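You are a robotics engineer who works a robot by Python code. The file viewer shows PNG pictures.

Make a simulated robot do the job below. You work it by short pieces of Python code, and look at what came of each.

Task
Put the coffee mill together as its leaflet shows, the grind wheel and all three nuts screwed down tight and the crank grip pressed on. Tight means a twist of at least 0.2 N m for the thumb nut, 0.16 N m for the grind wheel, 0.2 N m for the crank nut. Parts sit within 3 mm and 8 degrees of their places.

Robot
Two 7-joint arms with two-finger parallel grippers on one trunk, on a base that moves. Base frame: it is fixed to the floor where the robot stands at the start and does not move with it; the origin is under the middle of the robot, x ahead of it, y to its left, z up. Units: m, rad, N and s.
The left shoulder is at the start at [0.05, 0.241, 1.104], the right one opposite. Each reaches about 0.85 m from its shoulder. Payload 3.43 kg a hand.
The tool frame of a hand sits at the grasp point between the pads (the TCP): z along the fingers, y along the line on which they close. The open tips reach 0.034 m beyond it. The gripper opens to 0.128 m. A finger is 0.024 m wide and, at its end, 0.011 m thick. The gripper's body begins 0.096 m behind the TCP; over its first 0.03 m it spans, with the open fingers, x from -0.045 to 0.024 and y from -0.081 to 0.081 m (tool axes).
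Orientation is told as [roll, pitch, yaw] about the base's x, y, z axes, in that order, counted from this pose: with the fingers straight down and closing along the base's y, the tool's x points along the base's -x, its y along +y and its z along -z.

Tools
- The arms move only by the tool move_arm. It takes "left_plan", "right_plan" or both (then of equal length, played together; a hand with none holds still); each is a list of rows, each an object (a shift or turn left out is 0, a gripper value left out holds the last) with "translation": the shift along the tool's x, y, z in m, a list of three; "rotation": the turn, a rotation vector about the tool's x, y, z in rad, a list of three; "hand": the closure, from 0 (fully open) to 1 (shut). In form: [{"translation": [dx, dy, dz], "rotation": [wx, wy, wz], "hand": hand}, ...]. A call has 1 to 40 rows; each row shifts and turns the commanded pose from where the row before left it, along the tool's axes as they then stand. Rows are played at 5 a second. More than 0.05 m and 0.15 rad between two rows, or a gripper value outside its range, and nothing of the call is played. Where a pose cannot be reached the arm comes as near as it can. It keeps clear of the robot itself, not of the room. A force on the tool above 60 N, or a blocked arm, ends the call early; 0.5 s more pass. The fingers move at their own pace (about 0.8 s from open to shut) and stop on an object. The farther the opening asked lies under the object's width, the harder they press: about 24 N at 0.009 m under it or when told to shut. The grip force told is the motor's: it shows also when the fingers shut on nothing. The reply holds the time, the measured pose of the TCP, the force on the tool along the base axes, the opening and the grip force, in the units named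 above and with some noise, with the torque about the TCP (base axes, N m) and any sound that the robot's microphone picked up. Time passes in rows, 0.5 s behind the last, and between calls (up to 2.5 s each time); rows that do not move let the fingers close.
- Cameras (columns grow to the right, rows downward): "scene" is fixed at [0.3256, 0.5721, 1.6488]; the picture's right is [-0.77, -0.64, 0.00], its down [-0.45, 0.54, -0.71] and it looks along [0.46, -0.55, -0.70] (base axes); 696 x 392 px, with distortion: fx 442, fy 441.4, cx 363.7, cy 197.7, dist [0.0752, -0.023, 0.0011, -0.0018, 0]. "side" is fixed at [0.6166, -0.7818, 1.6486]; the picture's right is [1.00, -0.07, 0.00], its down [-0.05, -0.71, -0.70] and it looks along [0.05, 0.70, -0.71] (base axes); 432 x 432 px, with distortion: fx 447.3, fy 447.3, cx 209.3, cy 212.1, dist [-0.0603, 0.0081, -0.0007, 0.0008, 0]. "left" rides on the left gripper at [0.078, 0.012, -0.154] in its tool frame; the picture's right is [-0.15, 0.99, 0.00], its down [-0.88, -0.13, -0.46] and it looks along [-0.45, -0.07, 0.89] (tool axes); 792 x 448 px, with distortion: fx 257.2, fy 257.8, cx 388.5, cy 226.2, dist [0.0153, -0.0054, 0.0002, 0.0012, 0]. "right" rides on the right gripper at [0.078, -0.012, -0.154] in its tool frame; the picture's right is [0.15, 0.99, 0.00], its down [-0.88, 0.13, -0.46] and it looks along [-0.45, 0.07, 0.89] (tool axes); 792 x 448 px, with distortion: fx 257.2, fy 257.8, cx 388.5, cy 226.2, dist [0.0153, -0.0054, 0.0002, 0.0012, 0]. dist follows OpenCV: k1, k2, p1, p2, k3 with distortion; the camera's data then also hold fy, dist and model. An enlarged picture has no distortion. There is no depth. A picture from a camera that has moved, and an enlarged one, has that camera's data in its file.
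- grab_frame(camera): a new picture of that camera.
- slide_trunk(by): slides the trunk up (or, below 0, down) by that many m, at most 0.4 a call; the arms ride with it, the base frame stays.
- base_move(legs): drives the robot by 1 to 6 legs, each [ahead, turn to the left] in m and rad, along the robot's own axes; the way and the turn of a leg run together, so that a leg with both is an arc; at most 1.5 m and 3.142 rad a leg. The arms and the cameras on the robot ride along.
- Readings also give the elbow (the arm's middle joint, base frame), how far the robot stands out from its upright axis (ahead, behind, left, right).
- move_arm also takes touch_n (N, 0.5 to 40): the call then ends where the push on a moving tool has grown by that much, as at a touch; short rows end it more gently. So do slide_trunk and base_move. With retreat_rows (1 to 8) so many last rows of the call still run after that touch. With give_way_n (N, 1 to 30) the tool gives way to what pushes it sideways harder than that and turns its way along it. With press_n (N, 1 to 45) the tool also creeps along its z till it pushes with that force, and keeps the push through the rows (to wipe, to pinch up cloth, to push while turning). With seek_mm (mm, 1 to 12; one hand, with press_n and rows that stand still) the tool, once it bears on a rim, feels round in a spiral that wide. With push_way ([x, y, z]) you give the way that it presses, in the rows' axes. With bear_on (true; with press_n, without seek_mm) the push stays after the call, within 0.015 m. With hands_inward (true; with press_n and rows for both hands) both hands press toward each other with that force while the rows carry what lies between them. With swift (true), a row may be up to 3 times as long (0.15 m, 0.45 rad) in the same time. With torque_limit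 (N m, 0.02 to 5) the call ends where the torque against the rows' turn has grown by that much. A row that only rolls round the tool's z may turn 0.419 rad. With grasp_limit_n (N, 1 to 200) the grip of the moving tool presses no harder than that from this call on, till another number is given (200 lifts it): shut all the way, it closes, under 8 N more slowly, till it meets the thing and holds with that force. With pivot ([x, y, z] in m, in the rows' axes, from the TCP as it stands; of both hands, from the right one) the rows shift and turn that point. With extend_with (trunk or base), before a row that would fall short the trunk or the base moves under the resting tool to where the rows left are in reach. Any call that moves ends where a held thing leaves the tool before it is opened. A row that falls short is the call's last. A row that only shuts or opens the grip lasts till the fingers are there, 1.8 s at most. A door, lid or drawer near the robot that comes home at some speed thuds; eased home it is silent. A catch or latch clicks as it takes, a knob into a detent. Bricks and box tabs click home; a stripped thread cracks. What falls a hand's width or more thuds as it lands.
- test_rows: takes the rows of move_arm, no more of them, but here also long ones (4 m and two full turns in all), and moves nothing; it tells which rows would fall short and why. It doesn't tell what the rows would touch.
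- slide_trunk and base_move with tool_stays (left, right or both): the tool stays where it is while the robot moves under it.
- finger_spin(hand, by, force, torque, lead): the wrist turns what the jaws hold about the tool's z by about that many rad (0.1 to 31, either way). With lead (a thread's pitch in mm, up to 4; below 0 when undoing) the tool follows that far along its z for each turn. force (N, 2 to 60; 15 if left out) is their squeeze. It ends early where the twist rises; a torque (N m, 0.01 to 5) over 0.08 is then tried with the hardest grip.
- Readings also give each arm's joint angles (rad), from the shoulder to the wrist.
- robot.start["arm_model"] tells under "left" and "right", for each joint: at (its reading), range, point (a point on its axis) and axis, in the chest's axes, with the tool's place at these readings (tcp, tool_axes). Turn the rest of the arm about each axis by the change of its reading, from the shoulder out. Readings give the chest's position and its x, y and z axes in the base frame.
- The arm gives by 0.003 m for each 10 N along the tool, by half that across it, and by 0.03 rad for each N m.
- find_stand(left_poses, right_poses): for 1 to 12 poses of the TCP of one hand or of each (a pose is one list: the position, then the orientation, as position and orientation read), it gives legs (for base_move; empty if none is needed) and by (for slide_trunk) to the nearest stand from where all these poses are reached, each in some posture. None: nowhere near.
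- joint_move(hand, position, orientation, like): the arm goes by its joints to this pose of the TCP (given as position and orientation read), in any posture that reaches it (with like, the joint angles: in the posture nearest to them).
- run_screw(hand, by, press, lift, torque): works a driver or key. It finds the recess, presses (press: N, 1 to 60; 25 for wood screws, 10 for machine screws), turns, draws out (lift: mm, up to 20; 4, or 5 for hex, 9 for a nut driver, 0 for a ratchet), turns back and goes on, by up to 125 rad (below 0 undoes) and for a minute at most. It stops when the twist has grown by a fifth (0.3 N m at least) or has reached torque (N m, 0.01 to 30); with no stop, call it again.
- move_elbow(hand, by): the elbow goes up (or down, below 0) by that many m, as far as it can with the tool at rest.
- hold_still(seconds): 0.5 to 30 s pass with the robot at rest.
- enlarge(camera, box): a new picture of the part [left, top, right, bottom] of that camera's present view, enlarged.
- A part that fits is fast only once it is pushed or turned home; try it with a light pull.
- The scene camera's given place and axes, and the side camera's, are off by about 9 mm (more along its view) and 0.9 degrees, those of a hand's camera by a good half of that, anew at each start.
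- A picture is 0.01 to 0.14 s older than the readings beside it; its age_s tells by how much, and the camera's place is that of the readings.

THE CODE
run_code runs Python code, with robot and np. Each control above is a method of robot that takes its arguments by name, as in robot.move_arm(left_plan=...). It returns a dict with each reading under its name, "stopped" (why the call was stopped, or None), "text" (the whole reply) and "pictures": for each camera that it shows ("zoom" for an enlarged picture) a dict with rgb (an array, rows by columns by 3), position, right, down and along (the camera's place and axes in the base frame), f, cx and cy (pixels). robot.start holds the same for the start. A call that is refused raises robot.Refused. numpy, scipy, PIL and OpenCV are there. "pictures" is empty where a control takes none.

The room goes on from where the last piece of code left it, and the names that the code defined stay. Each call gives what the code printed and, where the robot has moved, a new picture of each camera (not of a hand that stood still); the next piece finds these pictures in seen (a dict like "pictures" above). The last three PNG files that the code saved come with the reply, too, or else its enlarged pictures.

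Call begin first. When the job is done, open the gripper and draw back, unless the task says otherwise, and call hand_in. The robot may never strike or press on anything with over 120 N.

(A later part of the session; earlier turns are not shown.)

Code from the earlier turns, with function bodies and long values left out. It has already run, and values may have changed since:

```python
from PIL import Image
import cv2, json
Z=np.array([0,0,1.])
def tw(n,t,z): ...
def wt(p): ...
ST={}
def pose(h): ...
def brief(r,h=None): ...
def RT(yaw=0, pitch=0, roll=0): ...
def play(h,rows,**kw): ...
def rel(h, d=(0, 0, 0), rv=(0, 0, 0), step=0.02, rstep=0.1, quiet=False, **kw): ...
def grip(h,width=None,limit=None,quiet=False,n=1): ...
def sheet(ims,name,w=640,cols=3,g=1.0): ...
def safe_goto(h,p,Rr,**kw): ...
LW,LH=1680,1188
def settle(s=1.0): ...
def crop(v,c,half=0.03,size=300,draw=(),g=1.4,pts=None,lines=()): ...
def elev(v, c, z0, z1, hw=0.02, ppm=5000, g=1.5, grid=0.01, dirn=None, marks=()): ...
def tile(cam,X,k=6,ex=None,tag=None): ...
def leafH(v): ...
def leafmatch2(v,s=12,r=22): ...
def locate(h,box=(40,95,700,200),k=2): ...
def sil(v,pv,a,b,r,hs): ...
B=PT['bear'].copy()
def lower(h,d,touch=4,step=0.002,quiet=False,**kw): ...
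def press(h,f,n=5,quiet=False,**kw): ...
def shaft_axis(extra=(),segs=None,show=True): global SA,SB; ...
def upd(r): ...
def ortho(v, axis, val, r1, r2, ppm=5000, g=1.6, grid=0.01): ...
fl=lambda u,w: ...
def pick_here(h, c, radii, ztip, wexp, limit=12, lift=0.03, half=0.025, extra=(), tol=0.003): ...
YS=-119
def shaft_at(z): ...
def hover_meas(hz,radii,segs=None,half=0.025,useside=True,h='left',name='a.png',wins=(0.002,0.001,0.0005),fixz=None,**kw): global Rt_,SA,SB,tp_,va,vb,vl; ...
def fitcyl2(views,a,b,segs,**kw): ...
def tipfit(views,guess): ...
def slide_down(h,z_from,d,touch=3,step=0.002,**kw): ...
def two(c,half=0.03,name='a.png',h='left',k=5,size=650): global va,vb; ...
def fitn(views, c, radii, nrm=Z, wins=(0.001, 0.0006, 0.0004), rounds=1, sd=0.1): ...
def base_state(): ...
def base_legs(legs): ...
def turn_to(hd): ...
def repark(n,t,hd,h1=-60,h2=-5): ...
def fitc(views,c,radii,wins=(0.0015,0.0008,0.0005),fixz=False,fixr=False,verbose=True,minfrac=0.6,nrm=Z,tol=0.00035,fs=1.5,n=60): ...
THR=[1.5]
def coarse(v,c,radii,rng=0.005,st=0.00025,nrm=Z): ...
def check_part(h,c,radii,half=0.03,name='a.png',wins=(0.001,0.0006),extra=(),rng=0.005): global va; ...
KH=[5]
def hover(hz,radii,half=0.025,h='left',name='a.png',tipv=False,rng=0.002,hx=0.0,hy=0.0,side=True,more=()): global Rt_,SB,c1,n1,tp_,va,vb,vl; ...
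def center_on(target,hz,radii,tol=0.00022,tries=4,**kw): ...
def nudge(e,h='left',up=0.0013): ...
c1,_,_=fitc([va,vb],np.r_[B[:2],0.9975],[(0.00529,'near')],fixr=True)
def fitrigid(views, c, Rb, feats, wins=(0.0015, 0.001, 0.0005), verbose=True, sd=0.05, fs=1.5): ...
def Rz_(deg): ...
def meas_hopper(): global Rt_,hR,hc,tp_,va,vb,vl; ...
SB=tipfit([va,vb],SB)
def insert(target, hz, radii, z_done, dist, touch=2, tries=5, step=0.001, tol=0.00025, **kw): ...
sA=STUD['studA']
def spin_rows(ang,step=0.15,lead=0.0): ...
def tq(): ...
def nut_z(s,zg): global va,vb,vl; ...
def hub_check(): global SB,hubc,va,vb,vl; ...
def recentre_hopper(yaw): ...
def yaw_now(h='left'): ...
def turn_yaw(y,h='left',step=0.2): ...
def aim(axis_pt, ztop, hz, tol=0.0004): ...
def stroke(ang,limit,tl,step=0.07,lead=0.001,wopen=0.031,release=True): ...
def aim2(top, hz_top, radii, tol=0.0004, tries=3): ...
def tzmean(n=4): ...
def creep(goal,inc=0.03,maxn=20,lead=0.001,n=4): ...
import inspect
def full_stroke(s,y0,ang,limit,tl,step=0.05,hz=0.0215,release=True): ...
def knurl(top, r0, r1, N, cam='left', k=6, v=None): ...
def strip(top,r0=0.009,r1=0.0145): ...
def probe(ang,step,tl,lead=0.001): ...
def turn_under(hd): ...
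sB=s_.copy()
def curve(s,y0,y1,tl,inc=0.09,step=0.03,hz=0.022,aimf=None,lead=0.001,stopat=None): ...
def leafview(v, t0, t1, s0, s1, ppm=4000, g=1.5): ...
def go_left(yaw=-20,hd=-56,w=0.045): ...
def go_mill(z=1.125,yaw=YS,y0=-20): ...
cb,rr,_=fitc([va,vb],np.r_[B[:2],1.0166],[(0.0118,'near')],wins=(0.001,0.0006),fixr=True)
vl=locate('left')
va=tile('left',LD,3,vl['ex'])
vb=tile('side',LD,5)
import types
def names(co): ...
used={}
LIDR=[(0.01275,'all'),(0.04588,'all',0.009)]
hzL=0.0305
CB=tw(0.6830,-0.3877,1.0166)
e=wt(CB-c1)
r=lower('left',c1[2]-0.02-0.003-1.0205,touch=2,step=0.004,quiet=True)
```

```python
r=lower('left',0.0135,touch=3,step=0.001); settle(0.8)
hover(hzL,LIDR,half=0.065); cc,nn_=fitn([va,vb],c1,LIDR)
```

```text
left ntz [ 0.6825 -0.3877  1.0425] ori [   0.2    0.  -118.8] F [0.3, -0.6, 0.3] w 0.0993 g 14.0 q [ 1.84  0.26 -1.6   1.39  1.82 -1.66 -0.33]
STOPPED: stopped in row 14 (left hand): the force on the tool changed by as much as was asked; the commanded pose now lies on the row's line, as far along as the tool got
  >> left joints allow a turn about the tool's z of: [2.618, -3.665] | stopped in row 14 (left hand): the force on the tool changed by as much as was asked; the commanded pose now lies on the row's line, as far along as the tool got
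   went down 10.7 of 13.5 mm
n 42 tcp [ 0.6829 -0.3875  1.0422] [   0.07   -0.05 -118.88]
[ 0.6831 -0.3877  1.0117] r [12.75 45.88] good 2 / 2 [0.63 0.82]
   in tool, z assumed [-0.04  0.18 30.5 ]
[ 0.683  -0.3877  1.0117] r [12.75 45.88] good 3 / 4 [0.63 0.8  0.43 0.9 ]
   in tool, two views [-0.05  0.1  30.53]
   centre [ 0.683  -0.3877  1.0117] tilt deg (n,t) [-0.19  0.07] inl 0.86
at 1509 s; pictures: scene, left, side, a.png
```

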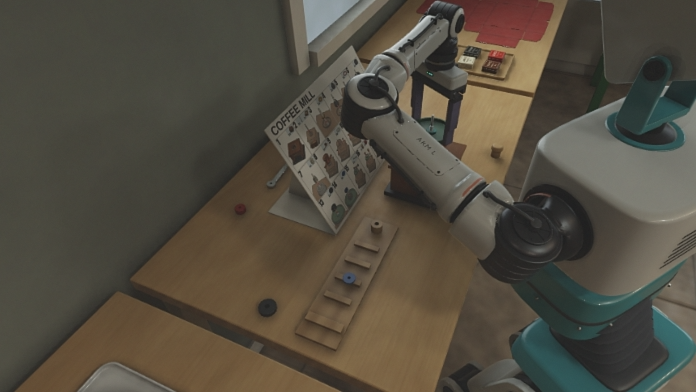

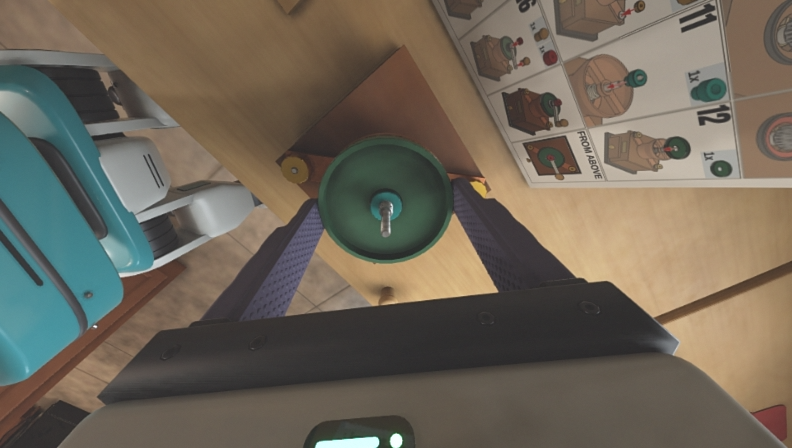

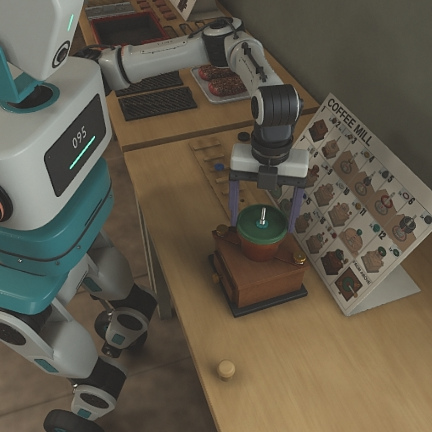

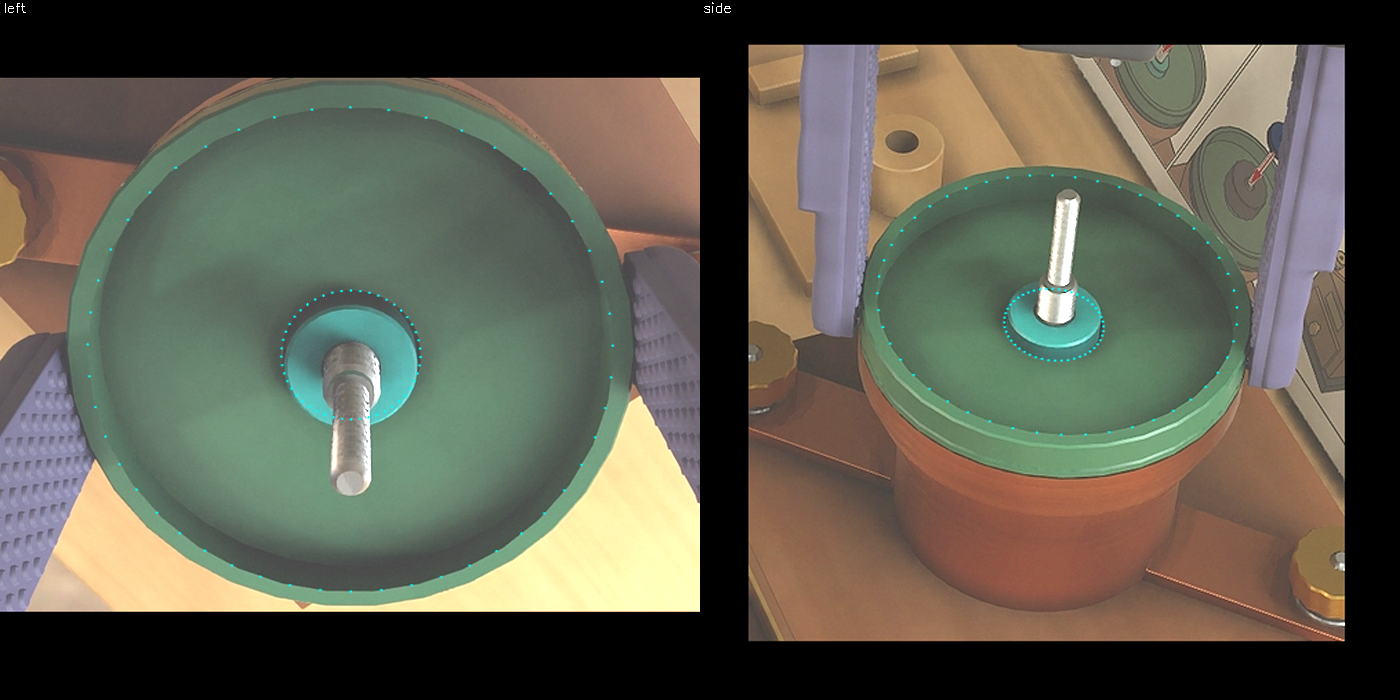

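```python
grip('left',0.122,n=2,quiet=True)
rel('left',(0,0,0.08),step=0.012,quiet=True); settle(0.5)
WH=tw(0.855,0.107,0.852)
safe_goto('left',WH+Z*0.085,RT(-50),via=[(tw(0.72,-0.26,1.125),RT(-85)),(tw(0.78,-0.10,1.10),RT(-50)),(tw(0.84,0.07,1.02),RT(-50))],hand=0.5); settle(0.9)
KH[0]=6
va=tile('left',WH,5); vb=tile('side',WH,6); vc=tile('scene',WH,6)
sheet([crop(u,WH,0.03,500,g=2.3) for u in (va,vb,vc)],'a.png',w=500)
```

```text
left ntz [0.8571 0.1084 0.9365] ori [ -0.1  -0.1 -50.1] F [0.2, -0.5, 1.1] w 0.0644 g 0.0 q [ 1.78  1.65 -1.75  1.73  1.56 -1.6  -0.18]
  >> left joints allow a turn about the tool's z of: [2.793, -3.142]
at 1521 s; pictures: scene, left, side, a.png
```

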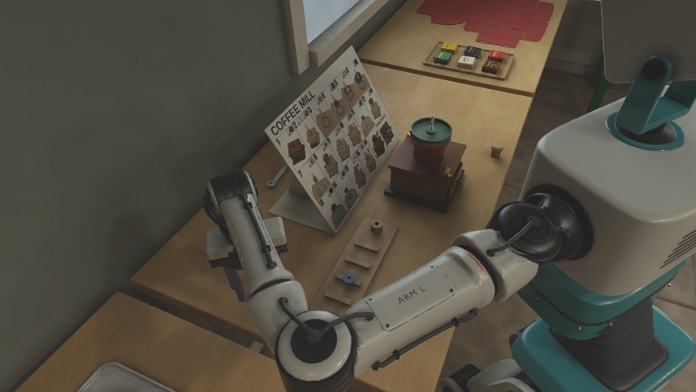

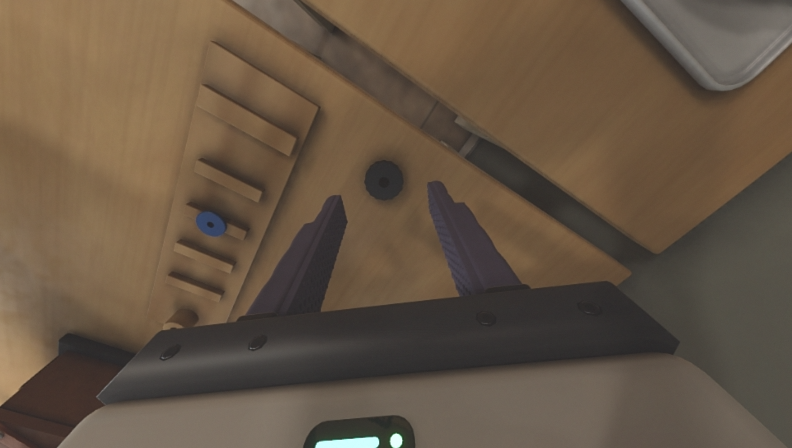

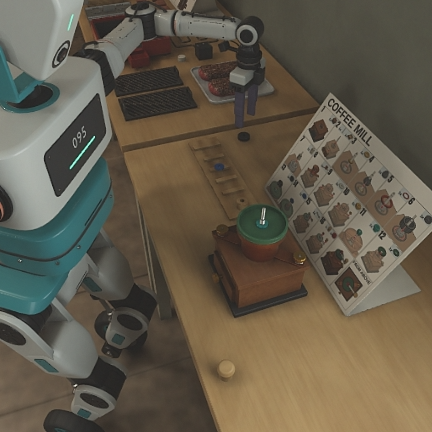

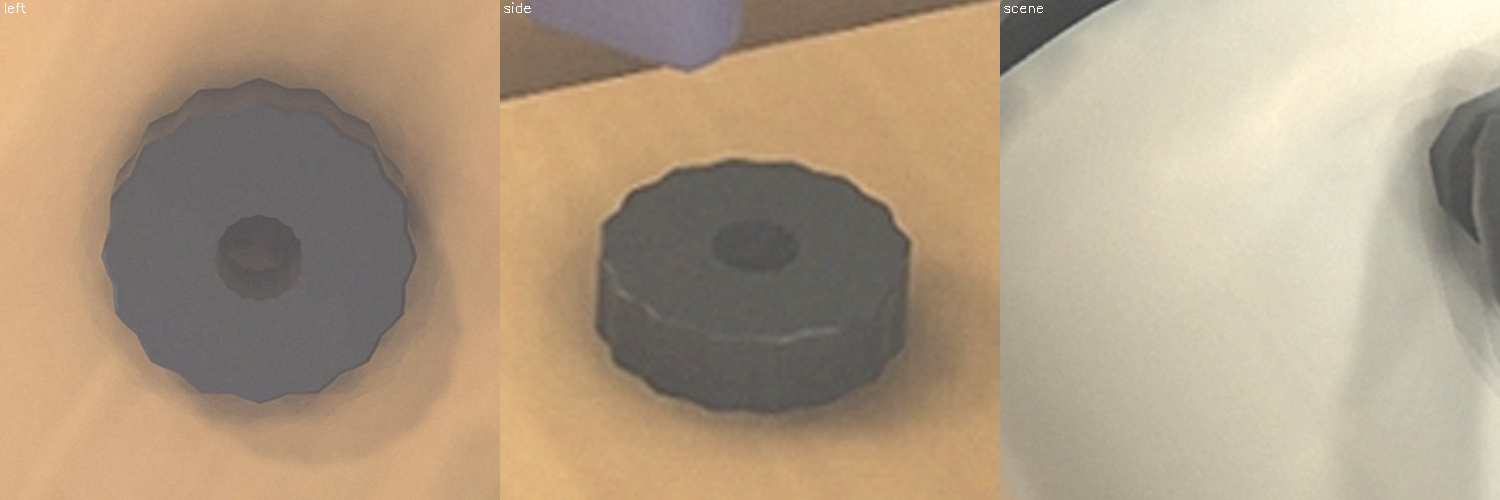

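```python
THR[0]=1.2
WR=[(0.0052,'all')]
c0=coarse(va,WH,WR,0.004)
c_,rr,_=fitc([va,vb],c0,WR,wins=(0.001,0.0006)); WH=c_; print(rr)
sheet([crop(u,WH,0.025,500,g=2.3,draw=[(WH,rr[0]),(WH,0.0187),(WH-Z*0.012,0.0187)]) for u in (va,vb)],'b.png',w=500)
WR=[(float(rr[0]),'all')]
hzW=pick_here('left',np.r_[WH[:2],0.8527],WR,0.8440,0.036,limit=12,lift=0.04,half=0.03,extra=('side',)); print(hzW)
```

```text
[0.8562 0.1068 0.8525] r [5.2533] good 1 / 2 [1.   0.53]
[0.0053]
[0.8563 0.1069 0.8527] r [5.2533] good 1 / 1 [1.]
   part in tool (mm) [-0.34 -2.07 84.77]
[0.8558 0.1061 0.8527] r [5.2533] good 1 / 1 [0.97]
   part in tool (mm) [-0.14  0.83 23.67]
left ntz [0.8558 0.1075 0.8765] ori [  0.1  -0.1 -50.1] F [0.15, -0.16, 0.04] w 0.0373 g 11.5 q [ 1.66  1.63 -1.83  1.72  1.54 -1.4  -0.17]
  >> left joints allow a turn about the tool's z of: [2.793, -3.142]
left ntz [0.8551 0.1081 0.9175] ori [  0.1  -0.1 -50.1] F [0.06, 0.14, -0.11] w 0.0373 g 12.2 q [ 1.71  1.65 -1.74  1.74  1.55 -1.54 -0.18]
[0.8558 0.1081 0.8938] r [5.2533] good 1 / 1 [0.92]
   part in tool (mm) [-0.04  0.13 24.13]
0.023668599954827677
at 1532 s; pictures: scene, left, side, b.png, a.png
```

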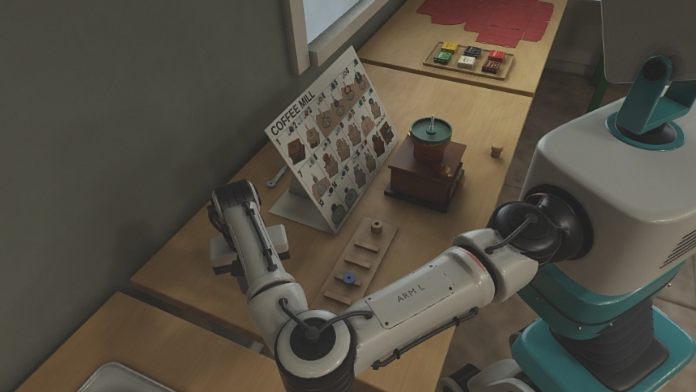

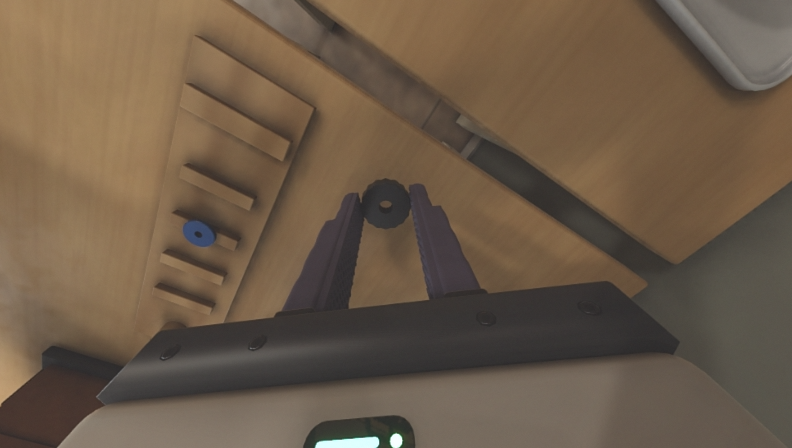

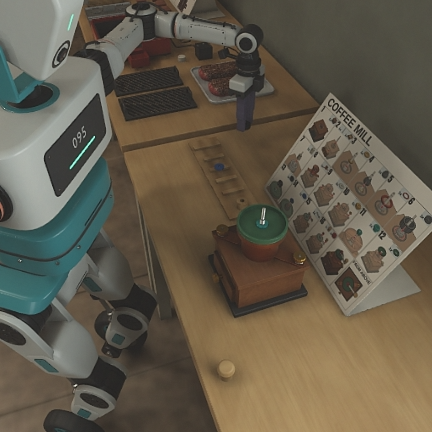

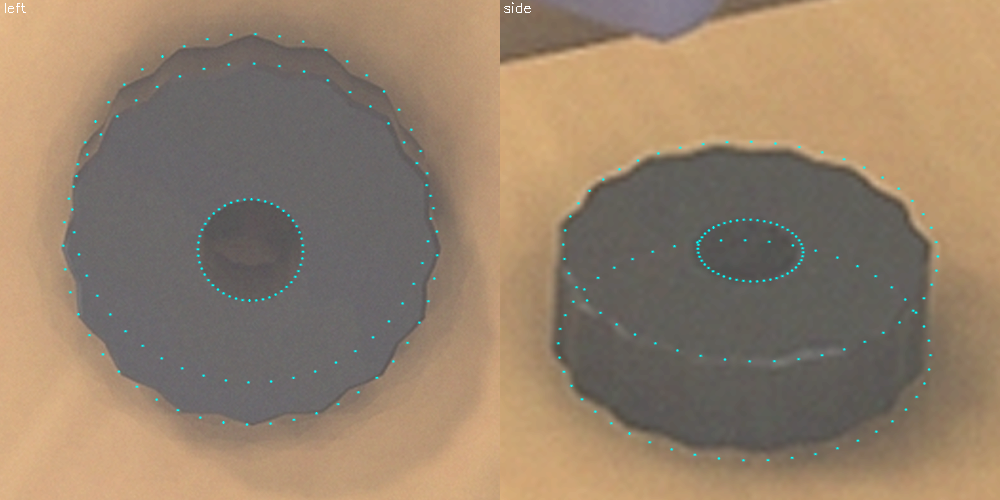

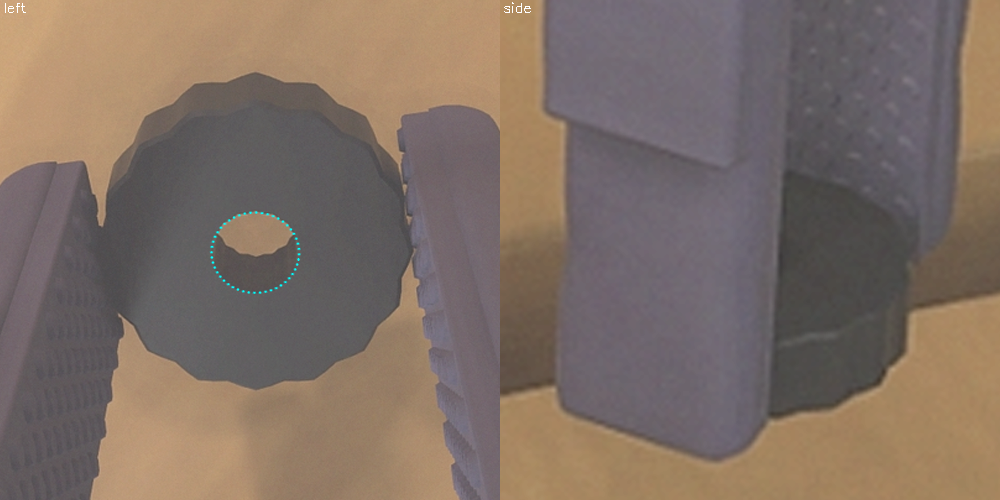

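```python
safe_goto('left',np.r_[B[:2],1.12],RT(YS),via=[(tw(0.84,0.07,1.03),RT(-50)),(tw(0.76,-0.12,1.12),RT(-70)),(tw(0.71,-0.28,1.125),RT(-100))],step=0.03); settle(0.9)
hzW=0.0239; KH[0]=5
hover(hzW,WR,half=0.03)
e=wt(shaft_at(1.05)-c1); print(e*1000)
rel('left',(e[0],e[1],-0.01),quiet=True); settle(0.6)
hover(hzW,WR,half=0.03); e=wt(shaft_at(1.05)-c1); print(e*1000)
```

```text
left ntz [ 0.6821 -0.3883  1.1184] ori [   0.     0.  -119.1] F [-0.2, 0.4, 0.1] w 0.0373 g 11.7 q [ 1.92  0.21 -1.49  1.25  1.86 -1.82 -0.38]
  >> left joints allow a turn about the tool's z of: [2.618, -3.84]
n 46 tcp [ 0.6838 -0.3889  1.1177] [  -0.02   -0.07 -118.89]
[ 0.6839 -0.389   1.0938] r [5.2533] good 1 / 1 [0.85]
   in tool, z assumed [ 0.03  0.18 23.9 ]
[ 0.684  -0.3887  1.0943] r [5.2533] good 2 / 2 [0.87 0.88]
   in tool, two views [ 0.24  0.12 23.46]
[ -0.88     1.1556 -44.2814]
n 45 tcp [ 0.6825 -0.3875  1.1087] [  -0.     -0.08 -118.89]
[ 0.6827 -0.3875  1.0848] r [5.2533] good 1 / 1 [0.85]
   in tool, z assumed [ 0.04  0.17 23.9 ]
[ 0.6828 -0.3874  1.0851] r [5.2533] good 2 / 2 [0.85 0.9 ]
   in tool, two views [ 0.21  0.17 23.53]
[  0.3221  -0.1833 -35.1359]
at 1541 s; pictures: scene, left, side, a.png
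```

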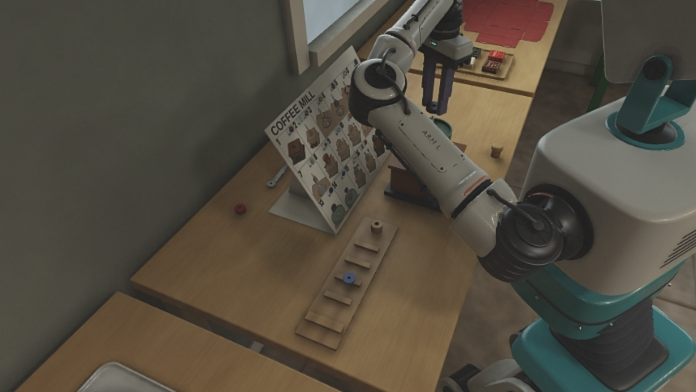

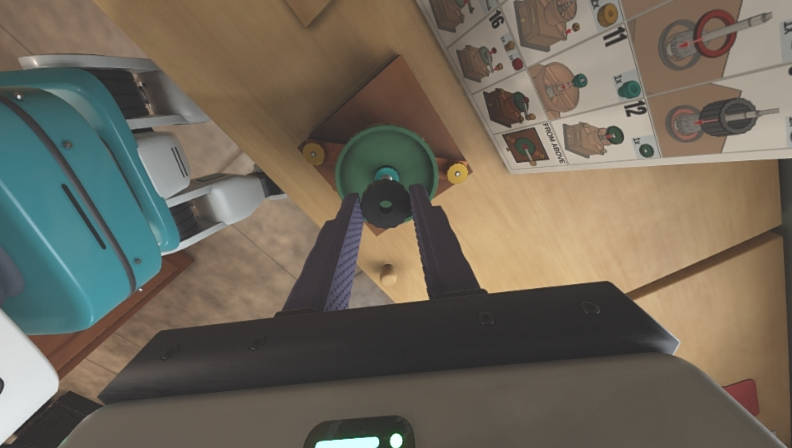

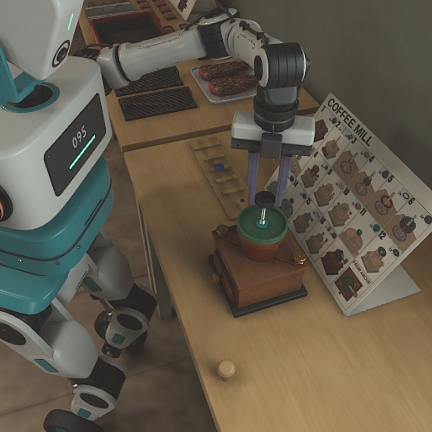

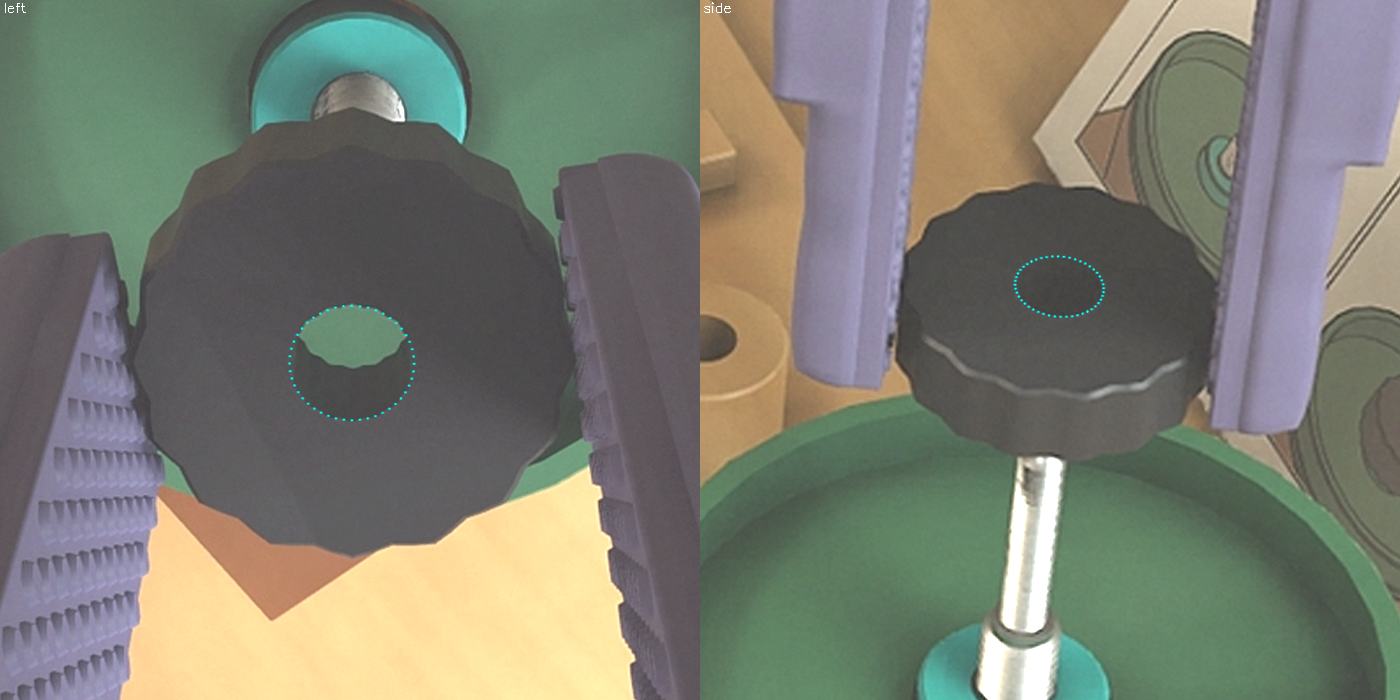

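```python
hzW=0.0235
r=lower('left',c1[2]-0.012-1.0320,touch=2,step=0.002,quiet=True); settle(0.8); print(r['stopped'])
ok=center_on(lambda z:shaft_at(z-0.012),hzW,WR,half=0.03,side=False,hx=0.0002)
r=lower('left',0.016,touch=2.5,step=0.001); settle(0.8)
hover(hzW,WR,half=0.03,side=False); print('bottom',c1[2]-0.012,wt(shaft_at(c1[2])-c1)*1000)
```

```text
went down 42.7 of 41.1 mm
None
n 43 tcp [ 0.6835 -0.3877  1.0666] [  -0.05   -0.05 -118.87]
[ 0.6837 -0.3876  1.0431] r [5.2533] good 1 / 1 [0.72]
   in tool, z assumed [ 0.22  0.24 23.5 ]
err [ -0.65   0.11 -12.  ]
n 43 tcp [ 0.6822 -0.3872  1.0661] [  -0.05   -0.07 -118.89]
[ 0.6824 -0.3871  1.0426] r [5.2533] good 0 / 1 [0.6]
   in tool, z assumed [ 0.22  0.2  23.5 ]
err [  0.67  -0.45 -12.  ]
n 43 tcp [ 0.6834 -0.3877  1.0671] [  -0.04   -0.06 -118.89]
[ 0.6837 -0.3877  1.0436] r [5.2533] good 1 / 1 [0.68]
   in tool, z assumed [ 0.18  0.2  23.5 ]
err [ -0.56   0.13 -12.  ]
n 43 tcp [ 0.6822 -0.387   1.0665] [  -0.02   -0.09 -118.92]
[ 0.6824 -0.387   1.043 ] r [5.2533] good 1 / 1 [0.73]
   in tool, z assumed [ 0.16  0.19 23.5 ]
err [  0.69  -0.51 -12.  ]
left ntz [ 0.6816 -0.3869  1.0573] ori [   0.    -0.1 -118.9] F [0.6, 0.2, 0.6] w 0.0373 g 11.5 q [ 1.84  0.25 -1.55  1.37  1.81 -1.71 -0.34]
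STOPPED: stopped in row 14 (left hand): the force on the tool changed by as much as was asked; the commanded pose now lies on the row's line, as far along as the tool got
  >> left joints allow a turn about the tool's z of: [2.618, -3.84] | stopped in row 14 (left hand): the force on the tool changed by as much as was asked; the commanded pose now lies on the row's line, as far along as the tool got
   went down 9.8 of 16.0 mm
n 43 tcp [ 0.6828 -0.3879  1.0565] [  -0.04   -0.05 -118.88]
[ 0.6814 -0.3901  1.033 ] r [5.2533] good 0 / 1 [0.42]
   in tool, z assumed [-2.61 -0.17 23.5 ]
bottom 1.0209773942905762 [1.7014 2.5885 0.    ]
at 1557 s; pictures: scene, left, side, a.png
```

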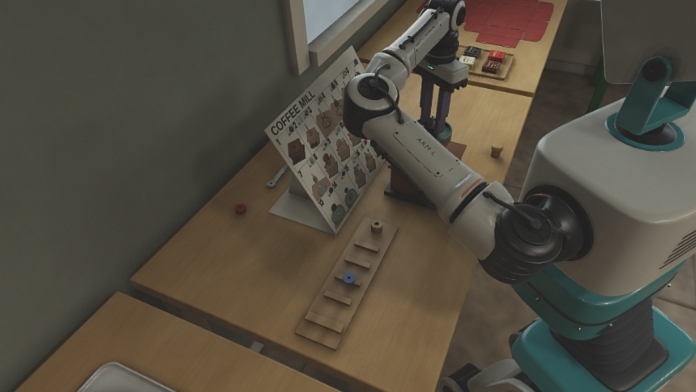

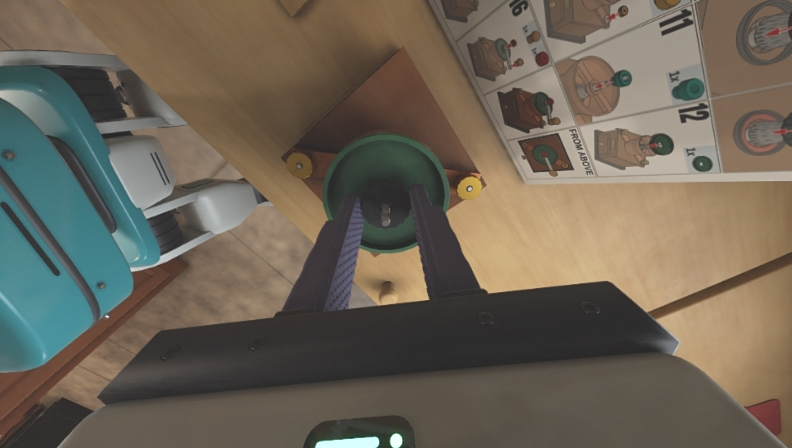

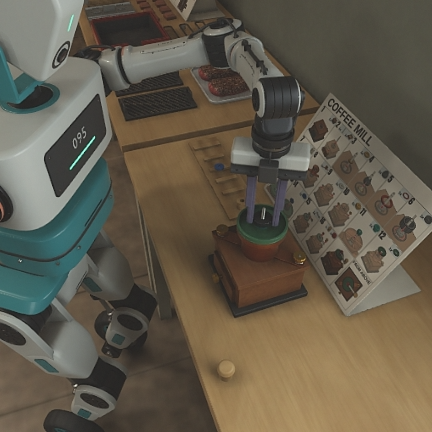

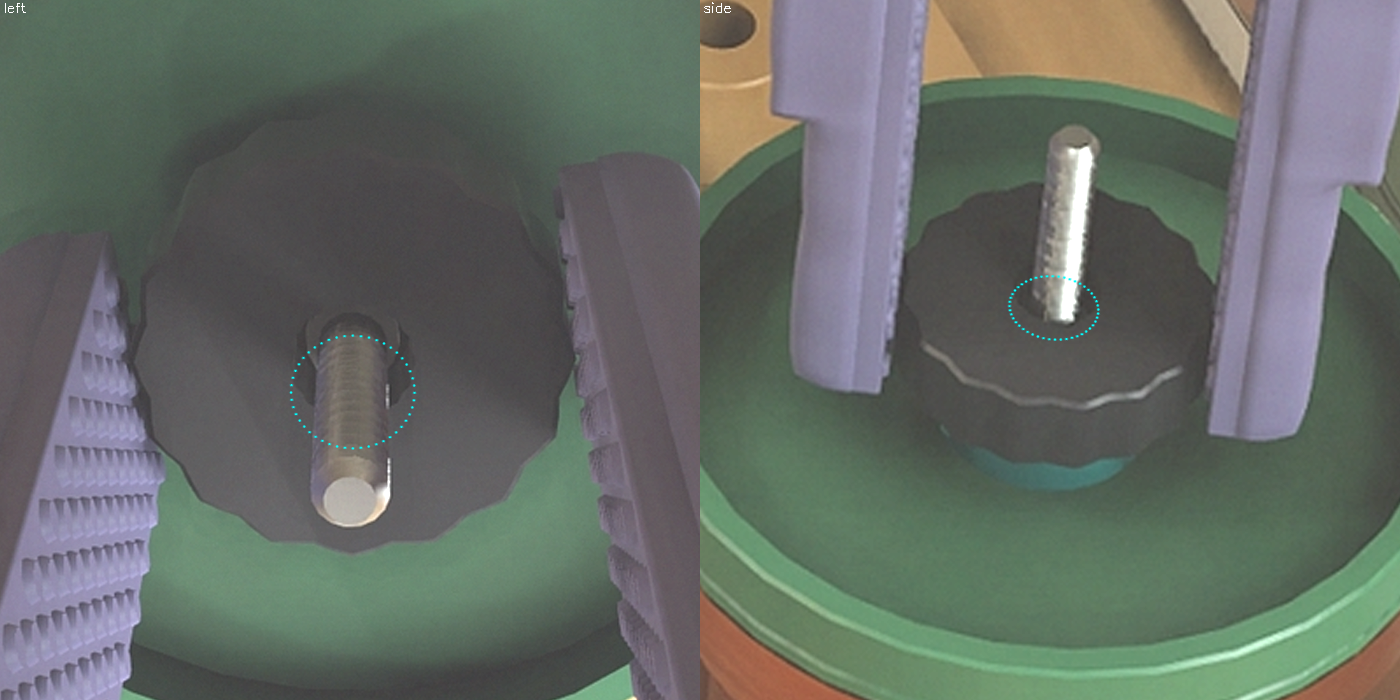

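```python
def snd(r): return [l[:140] for l in r['text'].split('\n') if not l.startswith(('clock','left','right','trunk','robot x','stands','chest'))]
z0=pose('left')[0][2]; totW=0
for k in range(2):
    y0=yaw_now()
    r=upd(robot.move_arm(left_plan=[{}]*2+spin_rows(np.radians(55),0.08,0.0),press_n=3,torque_limit=0.12)); brief(r,'left'); totW+=(y0-yaw_now()+180)%360-180
    print(r['left_torque'],snd(r),(pose('left')[0][2]-z0)*1000)
    if r['stopped']: break
settle(0.5); print(ST['left_mean force'],totW); two(np.r_[B[:2],1.03],0.035)
```

```text
left ntz [ 0.6817 -0.3872  1.0573] ori [  -0.2   -0.1 -174.1] F [0.8, 0.6, 1.9] w 0.0373 g 12.2 q [ 1.78  0.24 -1.46  1.36  1.74 -1.77 -1.29]
  >> left joints allow a turn about the tool's z of: [1.571, -4.363]
[0.0, 0.05, 0.03] [] 0.0
left ntz [ 0.6816 -0.3865  1.0573] ori [  0.1   0.1 130.7] F [0.1, 1.7, 2.1] w 0.0373 g 11.3 q [ 1.73  0.24 -1.39  1.37  1.68 -1.82 -2.24]
  >> left joints allow a turn about the tool's z of: [0.698, -5.236]
[0.03, 0.01, 0.02] [] 0.0
[-0.05, 0.47, 2.36] 110.36228866150029
at 1564 s; pictures: scene, left, side, a.png
```

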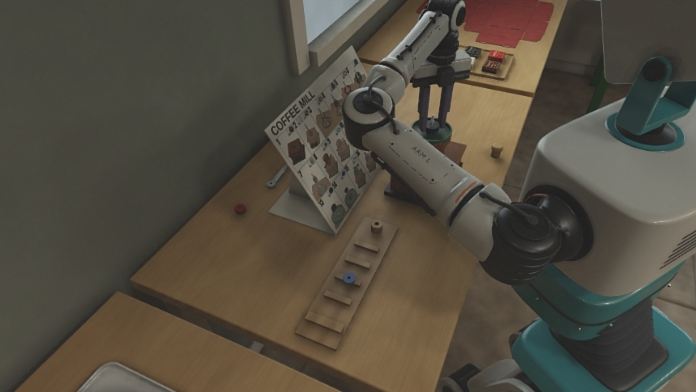

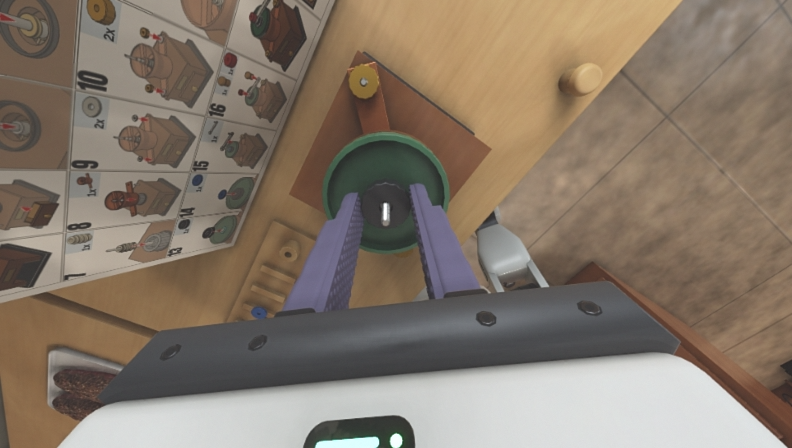

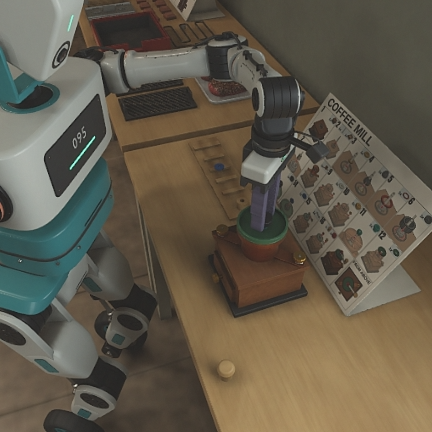

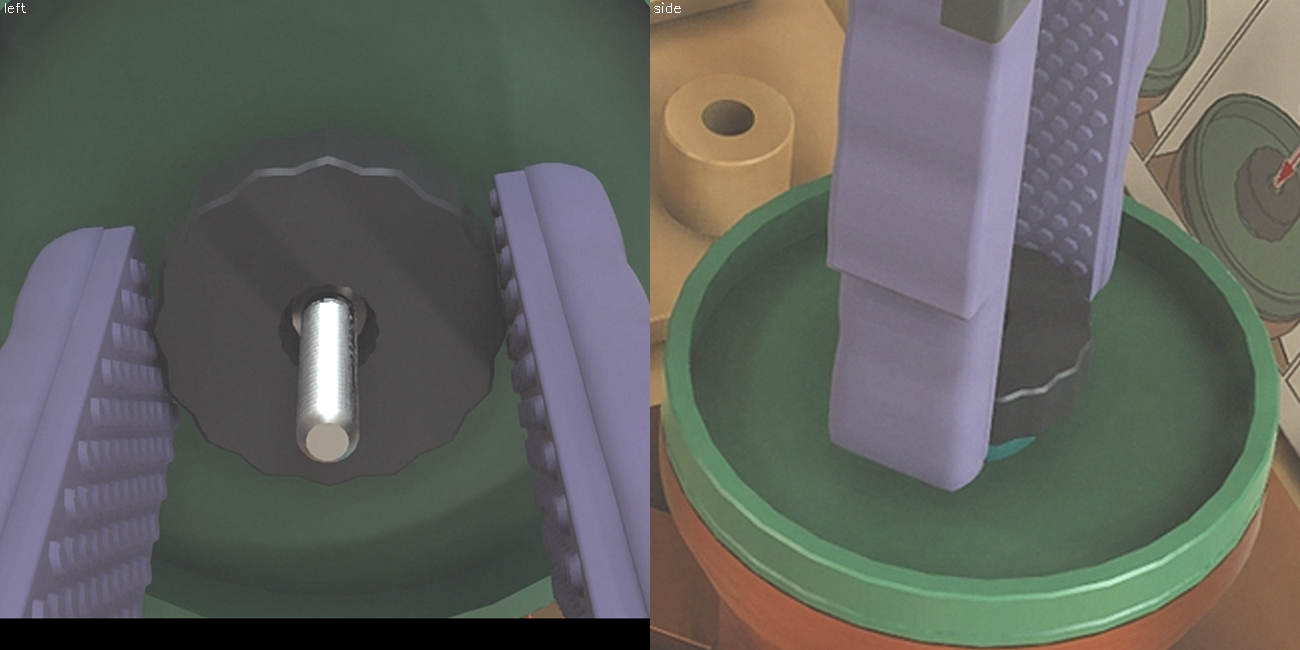

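```python
THR[0]=2.5
TIPR=[(0.00195,'all')]
def yaw_unw():
    # yaw without wrap, from the wrist joint
    y=yaw_now(); q7=ST['left_joint angles'][6]; g=-119+np.degrees(q7+0.36); return y+360*round((g-y)/360)
def turn_unw(y,step=0.25):
    d=-np.radians(y-yaw_unw())
    if abs(d)>0.005: play('left',spin_rows(d,step))
def long_stroke(y0,y1,ztcp,limit,tl,lead,wopen,seg=60,step=0.08):
    grip('left',wopen,n=1,quiet=True); turn_unw(y0); settle(0.6); e=aim2(SB,ztcp-SB[2],TIPR)
    grip('left',None,limit=limit,n=2,quiet=True); ya=yaw_unw(); out=[]; stop=False
    while yaw_unw()-y1>5:
        a=min(seg,yaw_unw()-y1)
        r=upd(robot.move_arm(left_plan=spin_rows(np.radians(a),step,lead),torque_limit=tl)); F=r['left_contact_force']
        out.append((r['left_torque'][2],F))
        if r['stopped'] or snd(r): print(snd(r)); stop=True; break
        if np.hypot(F[0],F[1])>5: print('side force'); break
    did=ya-yaw_unw(); print('aim',e,'turned %.0f'%did,out,'w',ST['left_width']); grip('left',wopen,n=1,quiet=True); return did,stop
def wheel_look(name='a.png'):
    turn_unw(-119); settle(0.8); c=np.r_[B[:2],1.03]
    va=tile('left',c,5); vb=tile('side',c,6)
    Image.fromarray(np.hstack([cv2.resize(crop(va,c,0.03,600,g=2.2),(600,600)),elev(vb,c,0.995,1.045,0.03,12000,g=2.2,grid=0.005)])).save(name)
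grip('left',0.046,n=1,quiet=True); wheel_look('b.png')
did,stop=long_stroke(30,-240,1.0545,14,0.10,0.0015,0.046); totW+=did
wheel_look(); print(totW)
```

```text
side force
aim [-3.69 -0.61  0.35] turned 120 [(0.01, [0.1, 2.7, -0.3]), (0.03, [2.2, 6.4, 0.9])] w 0.0359
230.51153830043393
at 1588 s; pictures: scene, left, side, b.png, a.png
```

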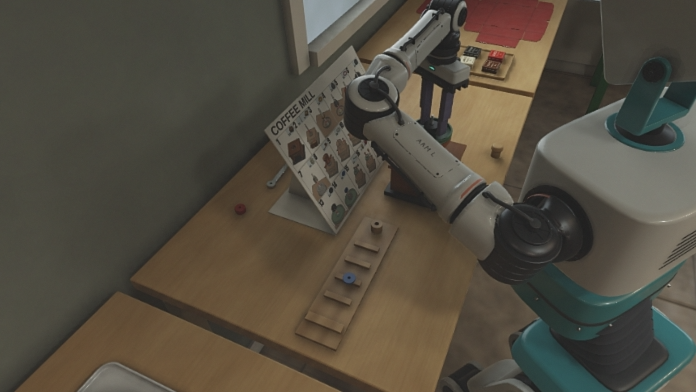

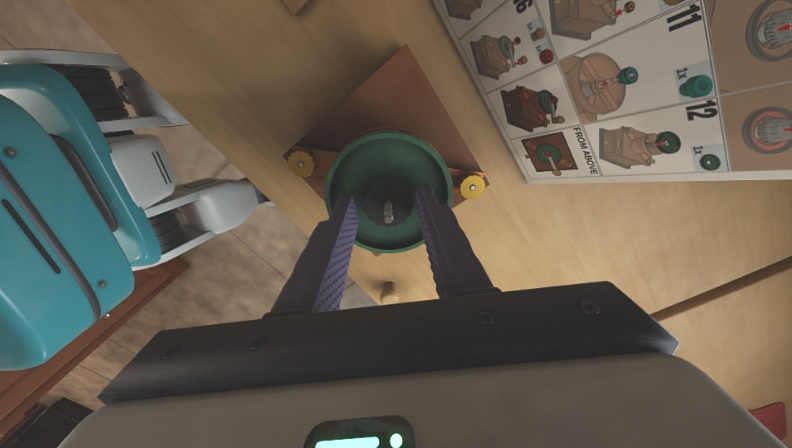

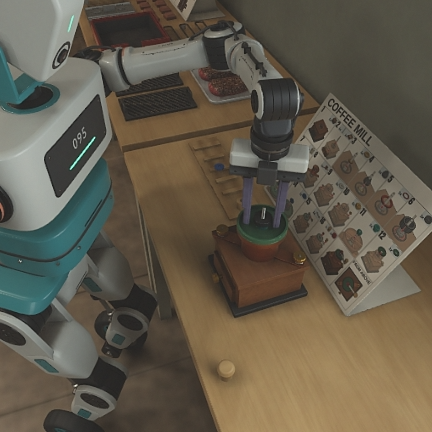

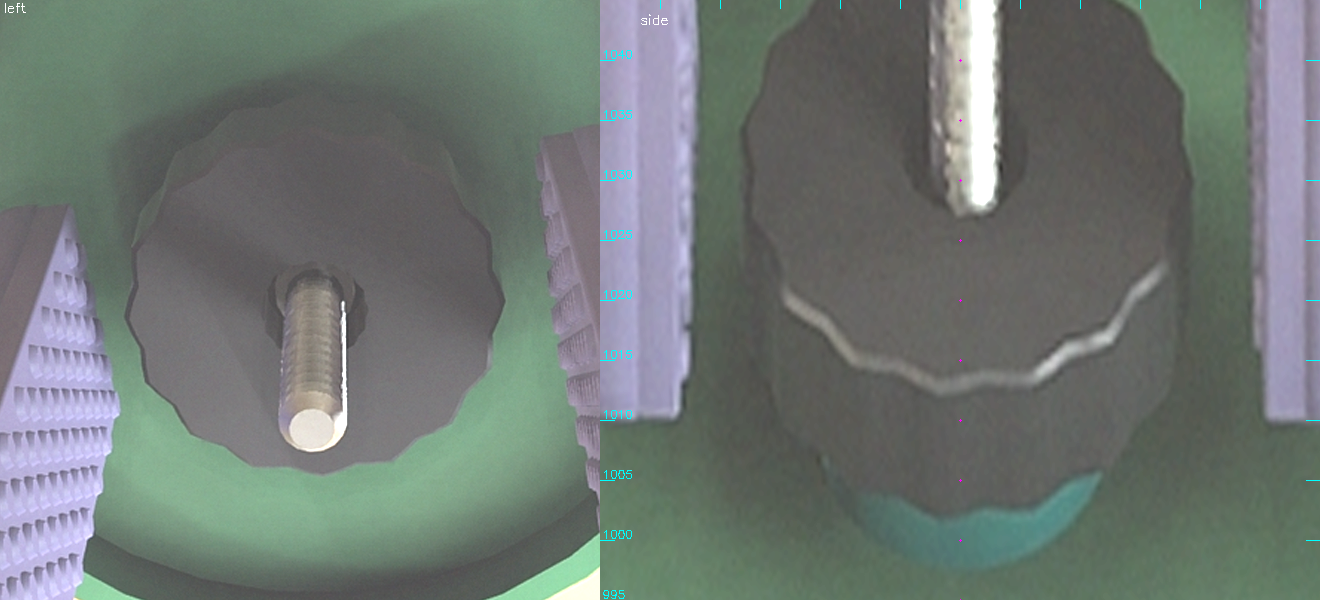

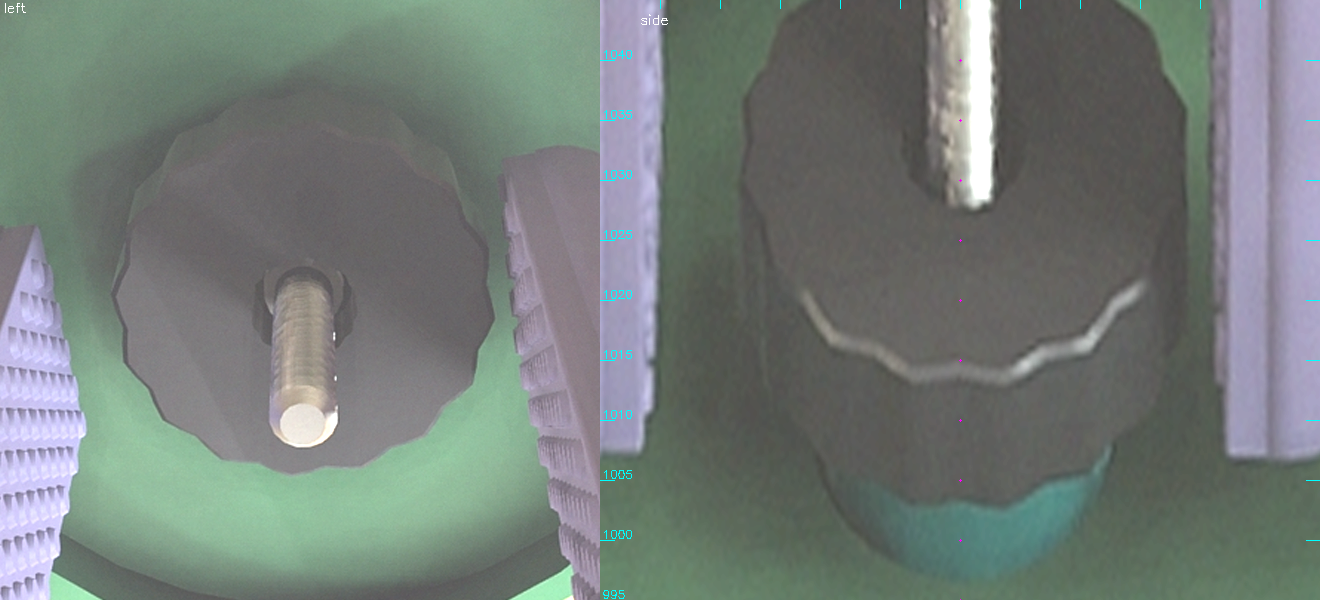

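```python
rel('left',(0,0,0.055),step=0.012,quiet=True); grip('left',0.09,quiet=True); settle(0.8)
def survey(name='a.png'):
    global va,vb,vl
    vl=locate('left'); c=np.r_[B[:2],1.02]
    va=tile('left',c,3.5,vl['ex']); vb=tile('side',c,6)
    print('lid'); lc_,nn_=fitn([va,vb],np.r_[B[:2],1.0117],[(0.04588,'all',0.009)],wins=(0.003,0.0015,0.0006,0.0004))
    out={'lid':lc_}
    for nm,s in (('sA',sA),('sB',sB),('tip',SB)):
        a=tile('left',s,6,vl['ex']); b=tile('side',s,6); c0=coarse(a,s,TIPR,0.0025)
        c_,_,g=fitc([a,b],c0,TIPR,wins=(0.001,0.0006,0.0004),minfrac=0.4,fixr=True,verbose=False); print(nm,wt(c_),'shift mm',np.round(wt(c_-s)*1000,2),len(g)); out[nm]=c_
    sheet([crop(u,c,0.06,700,g=1.8,draw=[(lc_+Z*0.009,0.04588),(out['tip'],0.00195)]) for u in (va,vb)],name,w=700); return out
sv=survey()
```

```text
lid
   centre [ 0.6828 -0.3883  1.0116] tilt deg (n,t) [-0.05 -0.03] inl 0.99
sA [ 0.6233 -0.3273  0.9618] shift mm [ 0.08  0.23 -0.29] 2
sB [ 0.7432 -0.4476  0.9618] shift mm [-0.05  0.1  -0.21] 2
tip [ 0.6835 -0.3871  1.0586] shift mm [ 0.42  0.5  -0.16] 2
at 1592 s; pictures: scene, left, side, a.png
```

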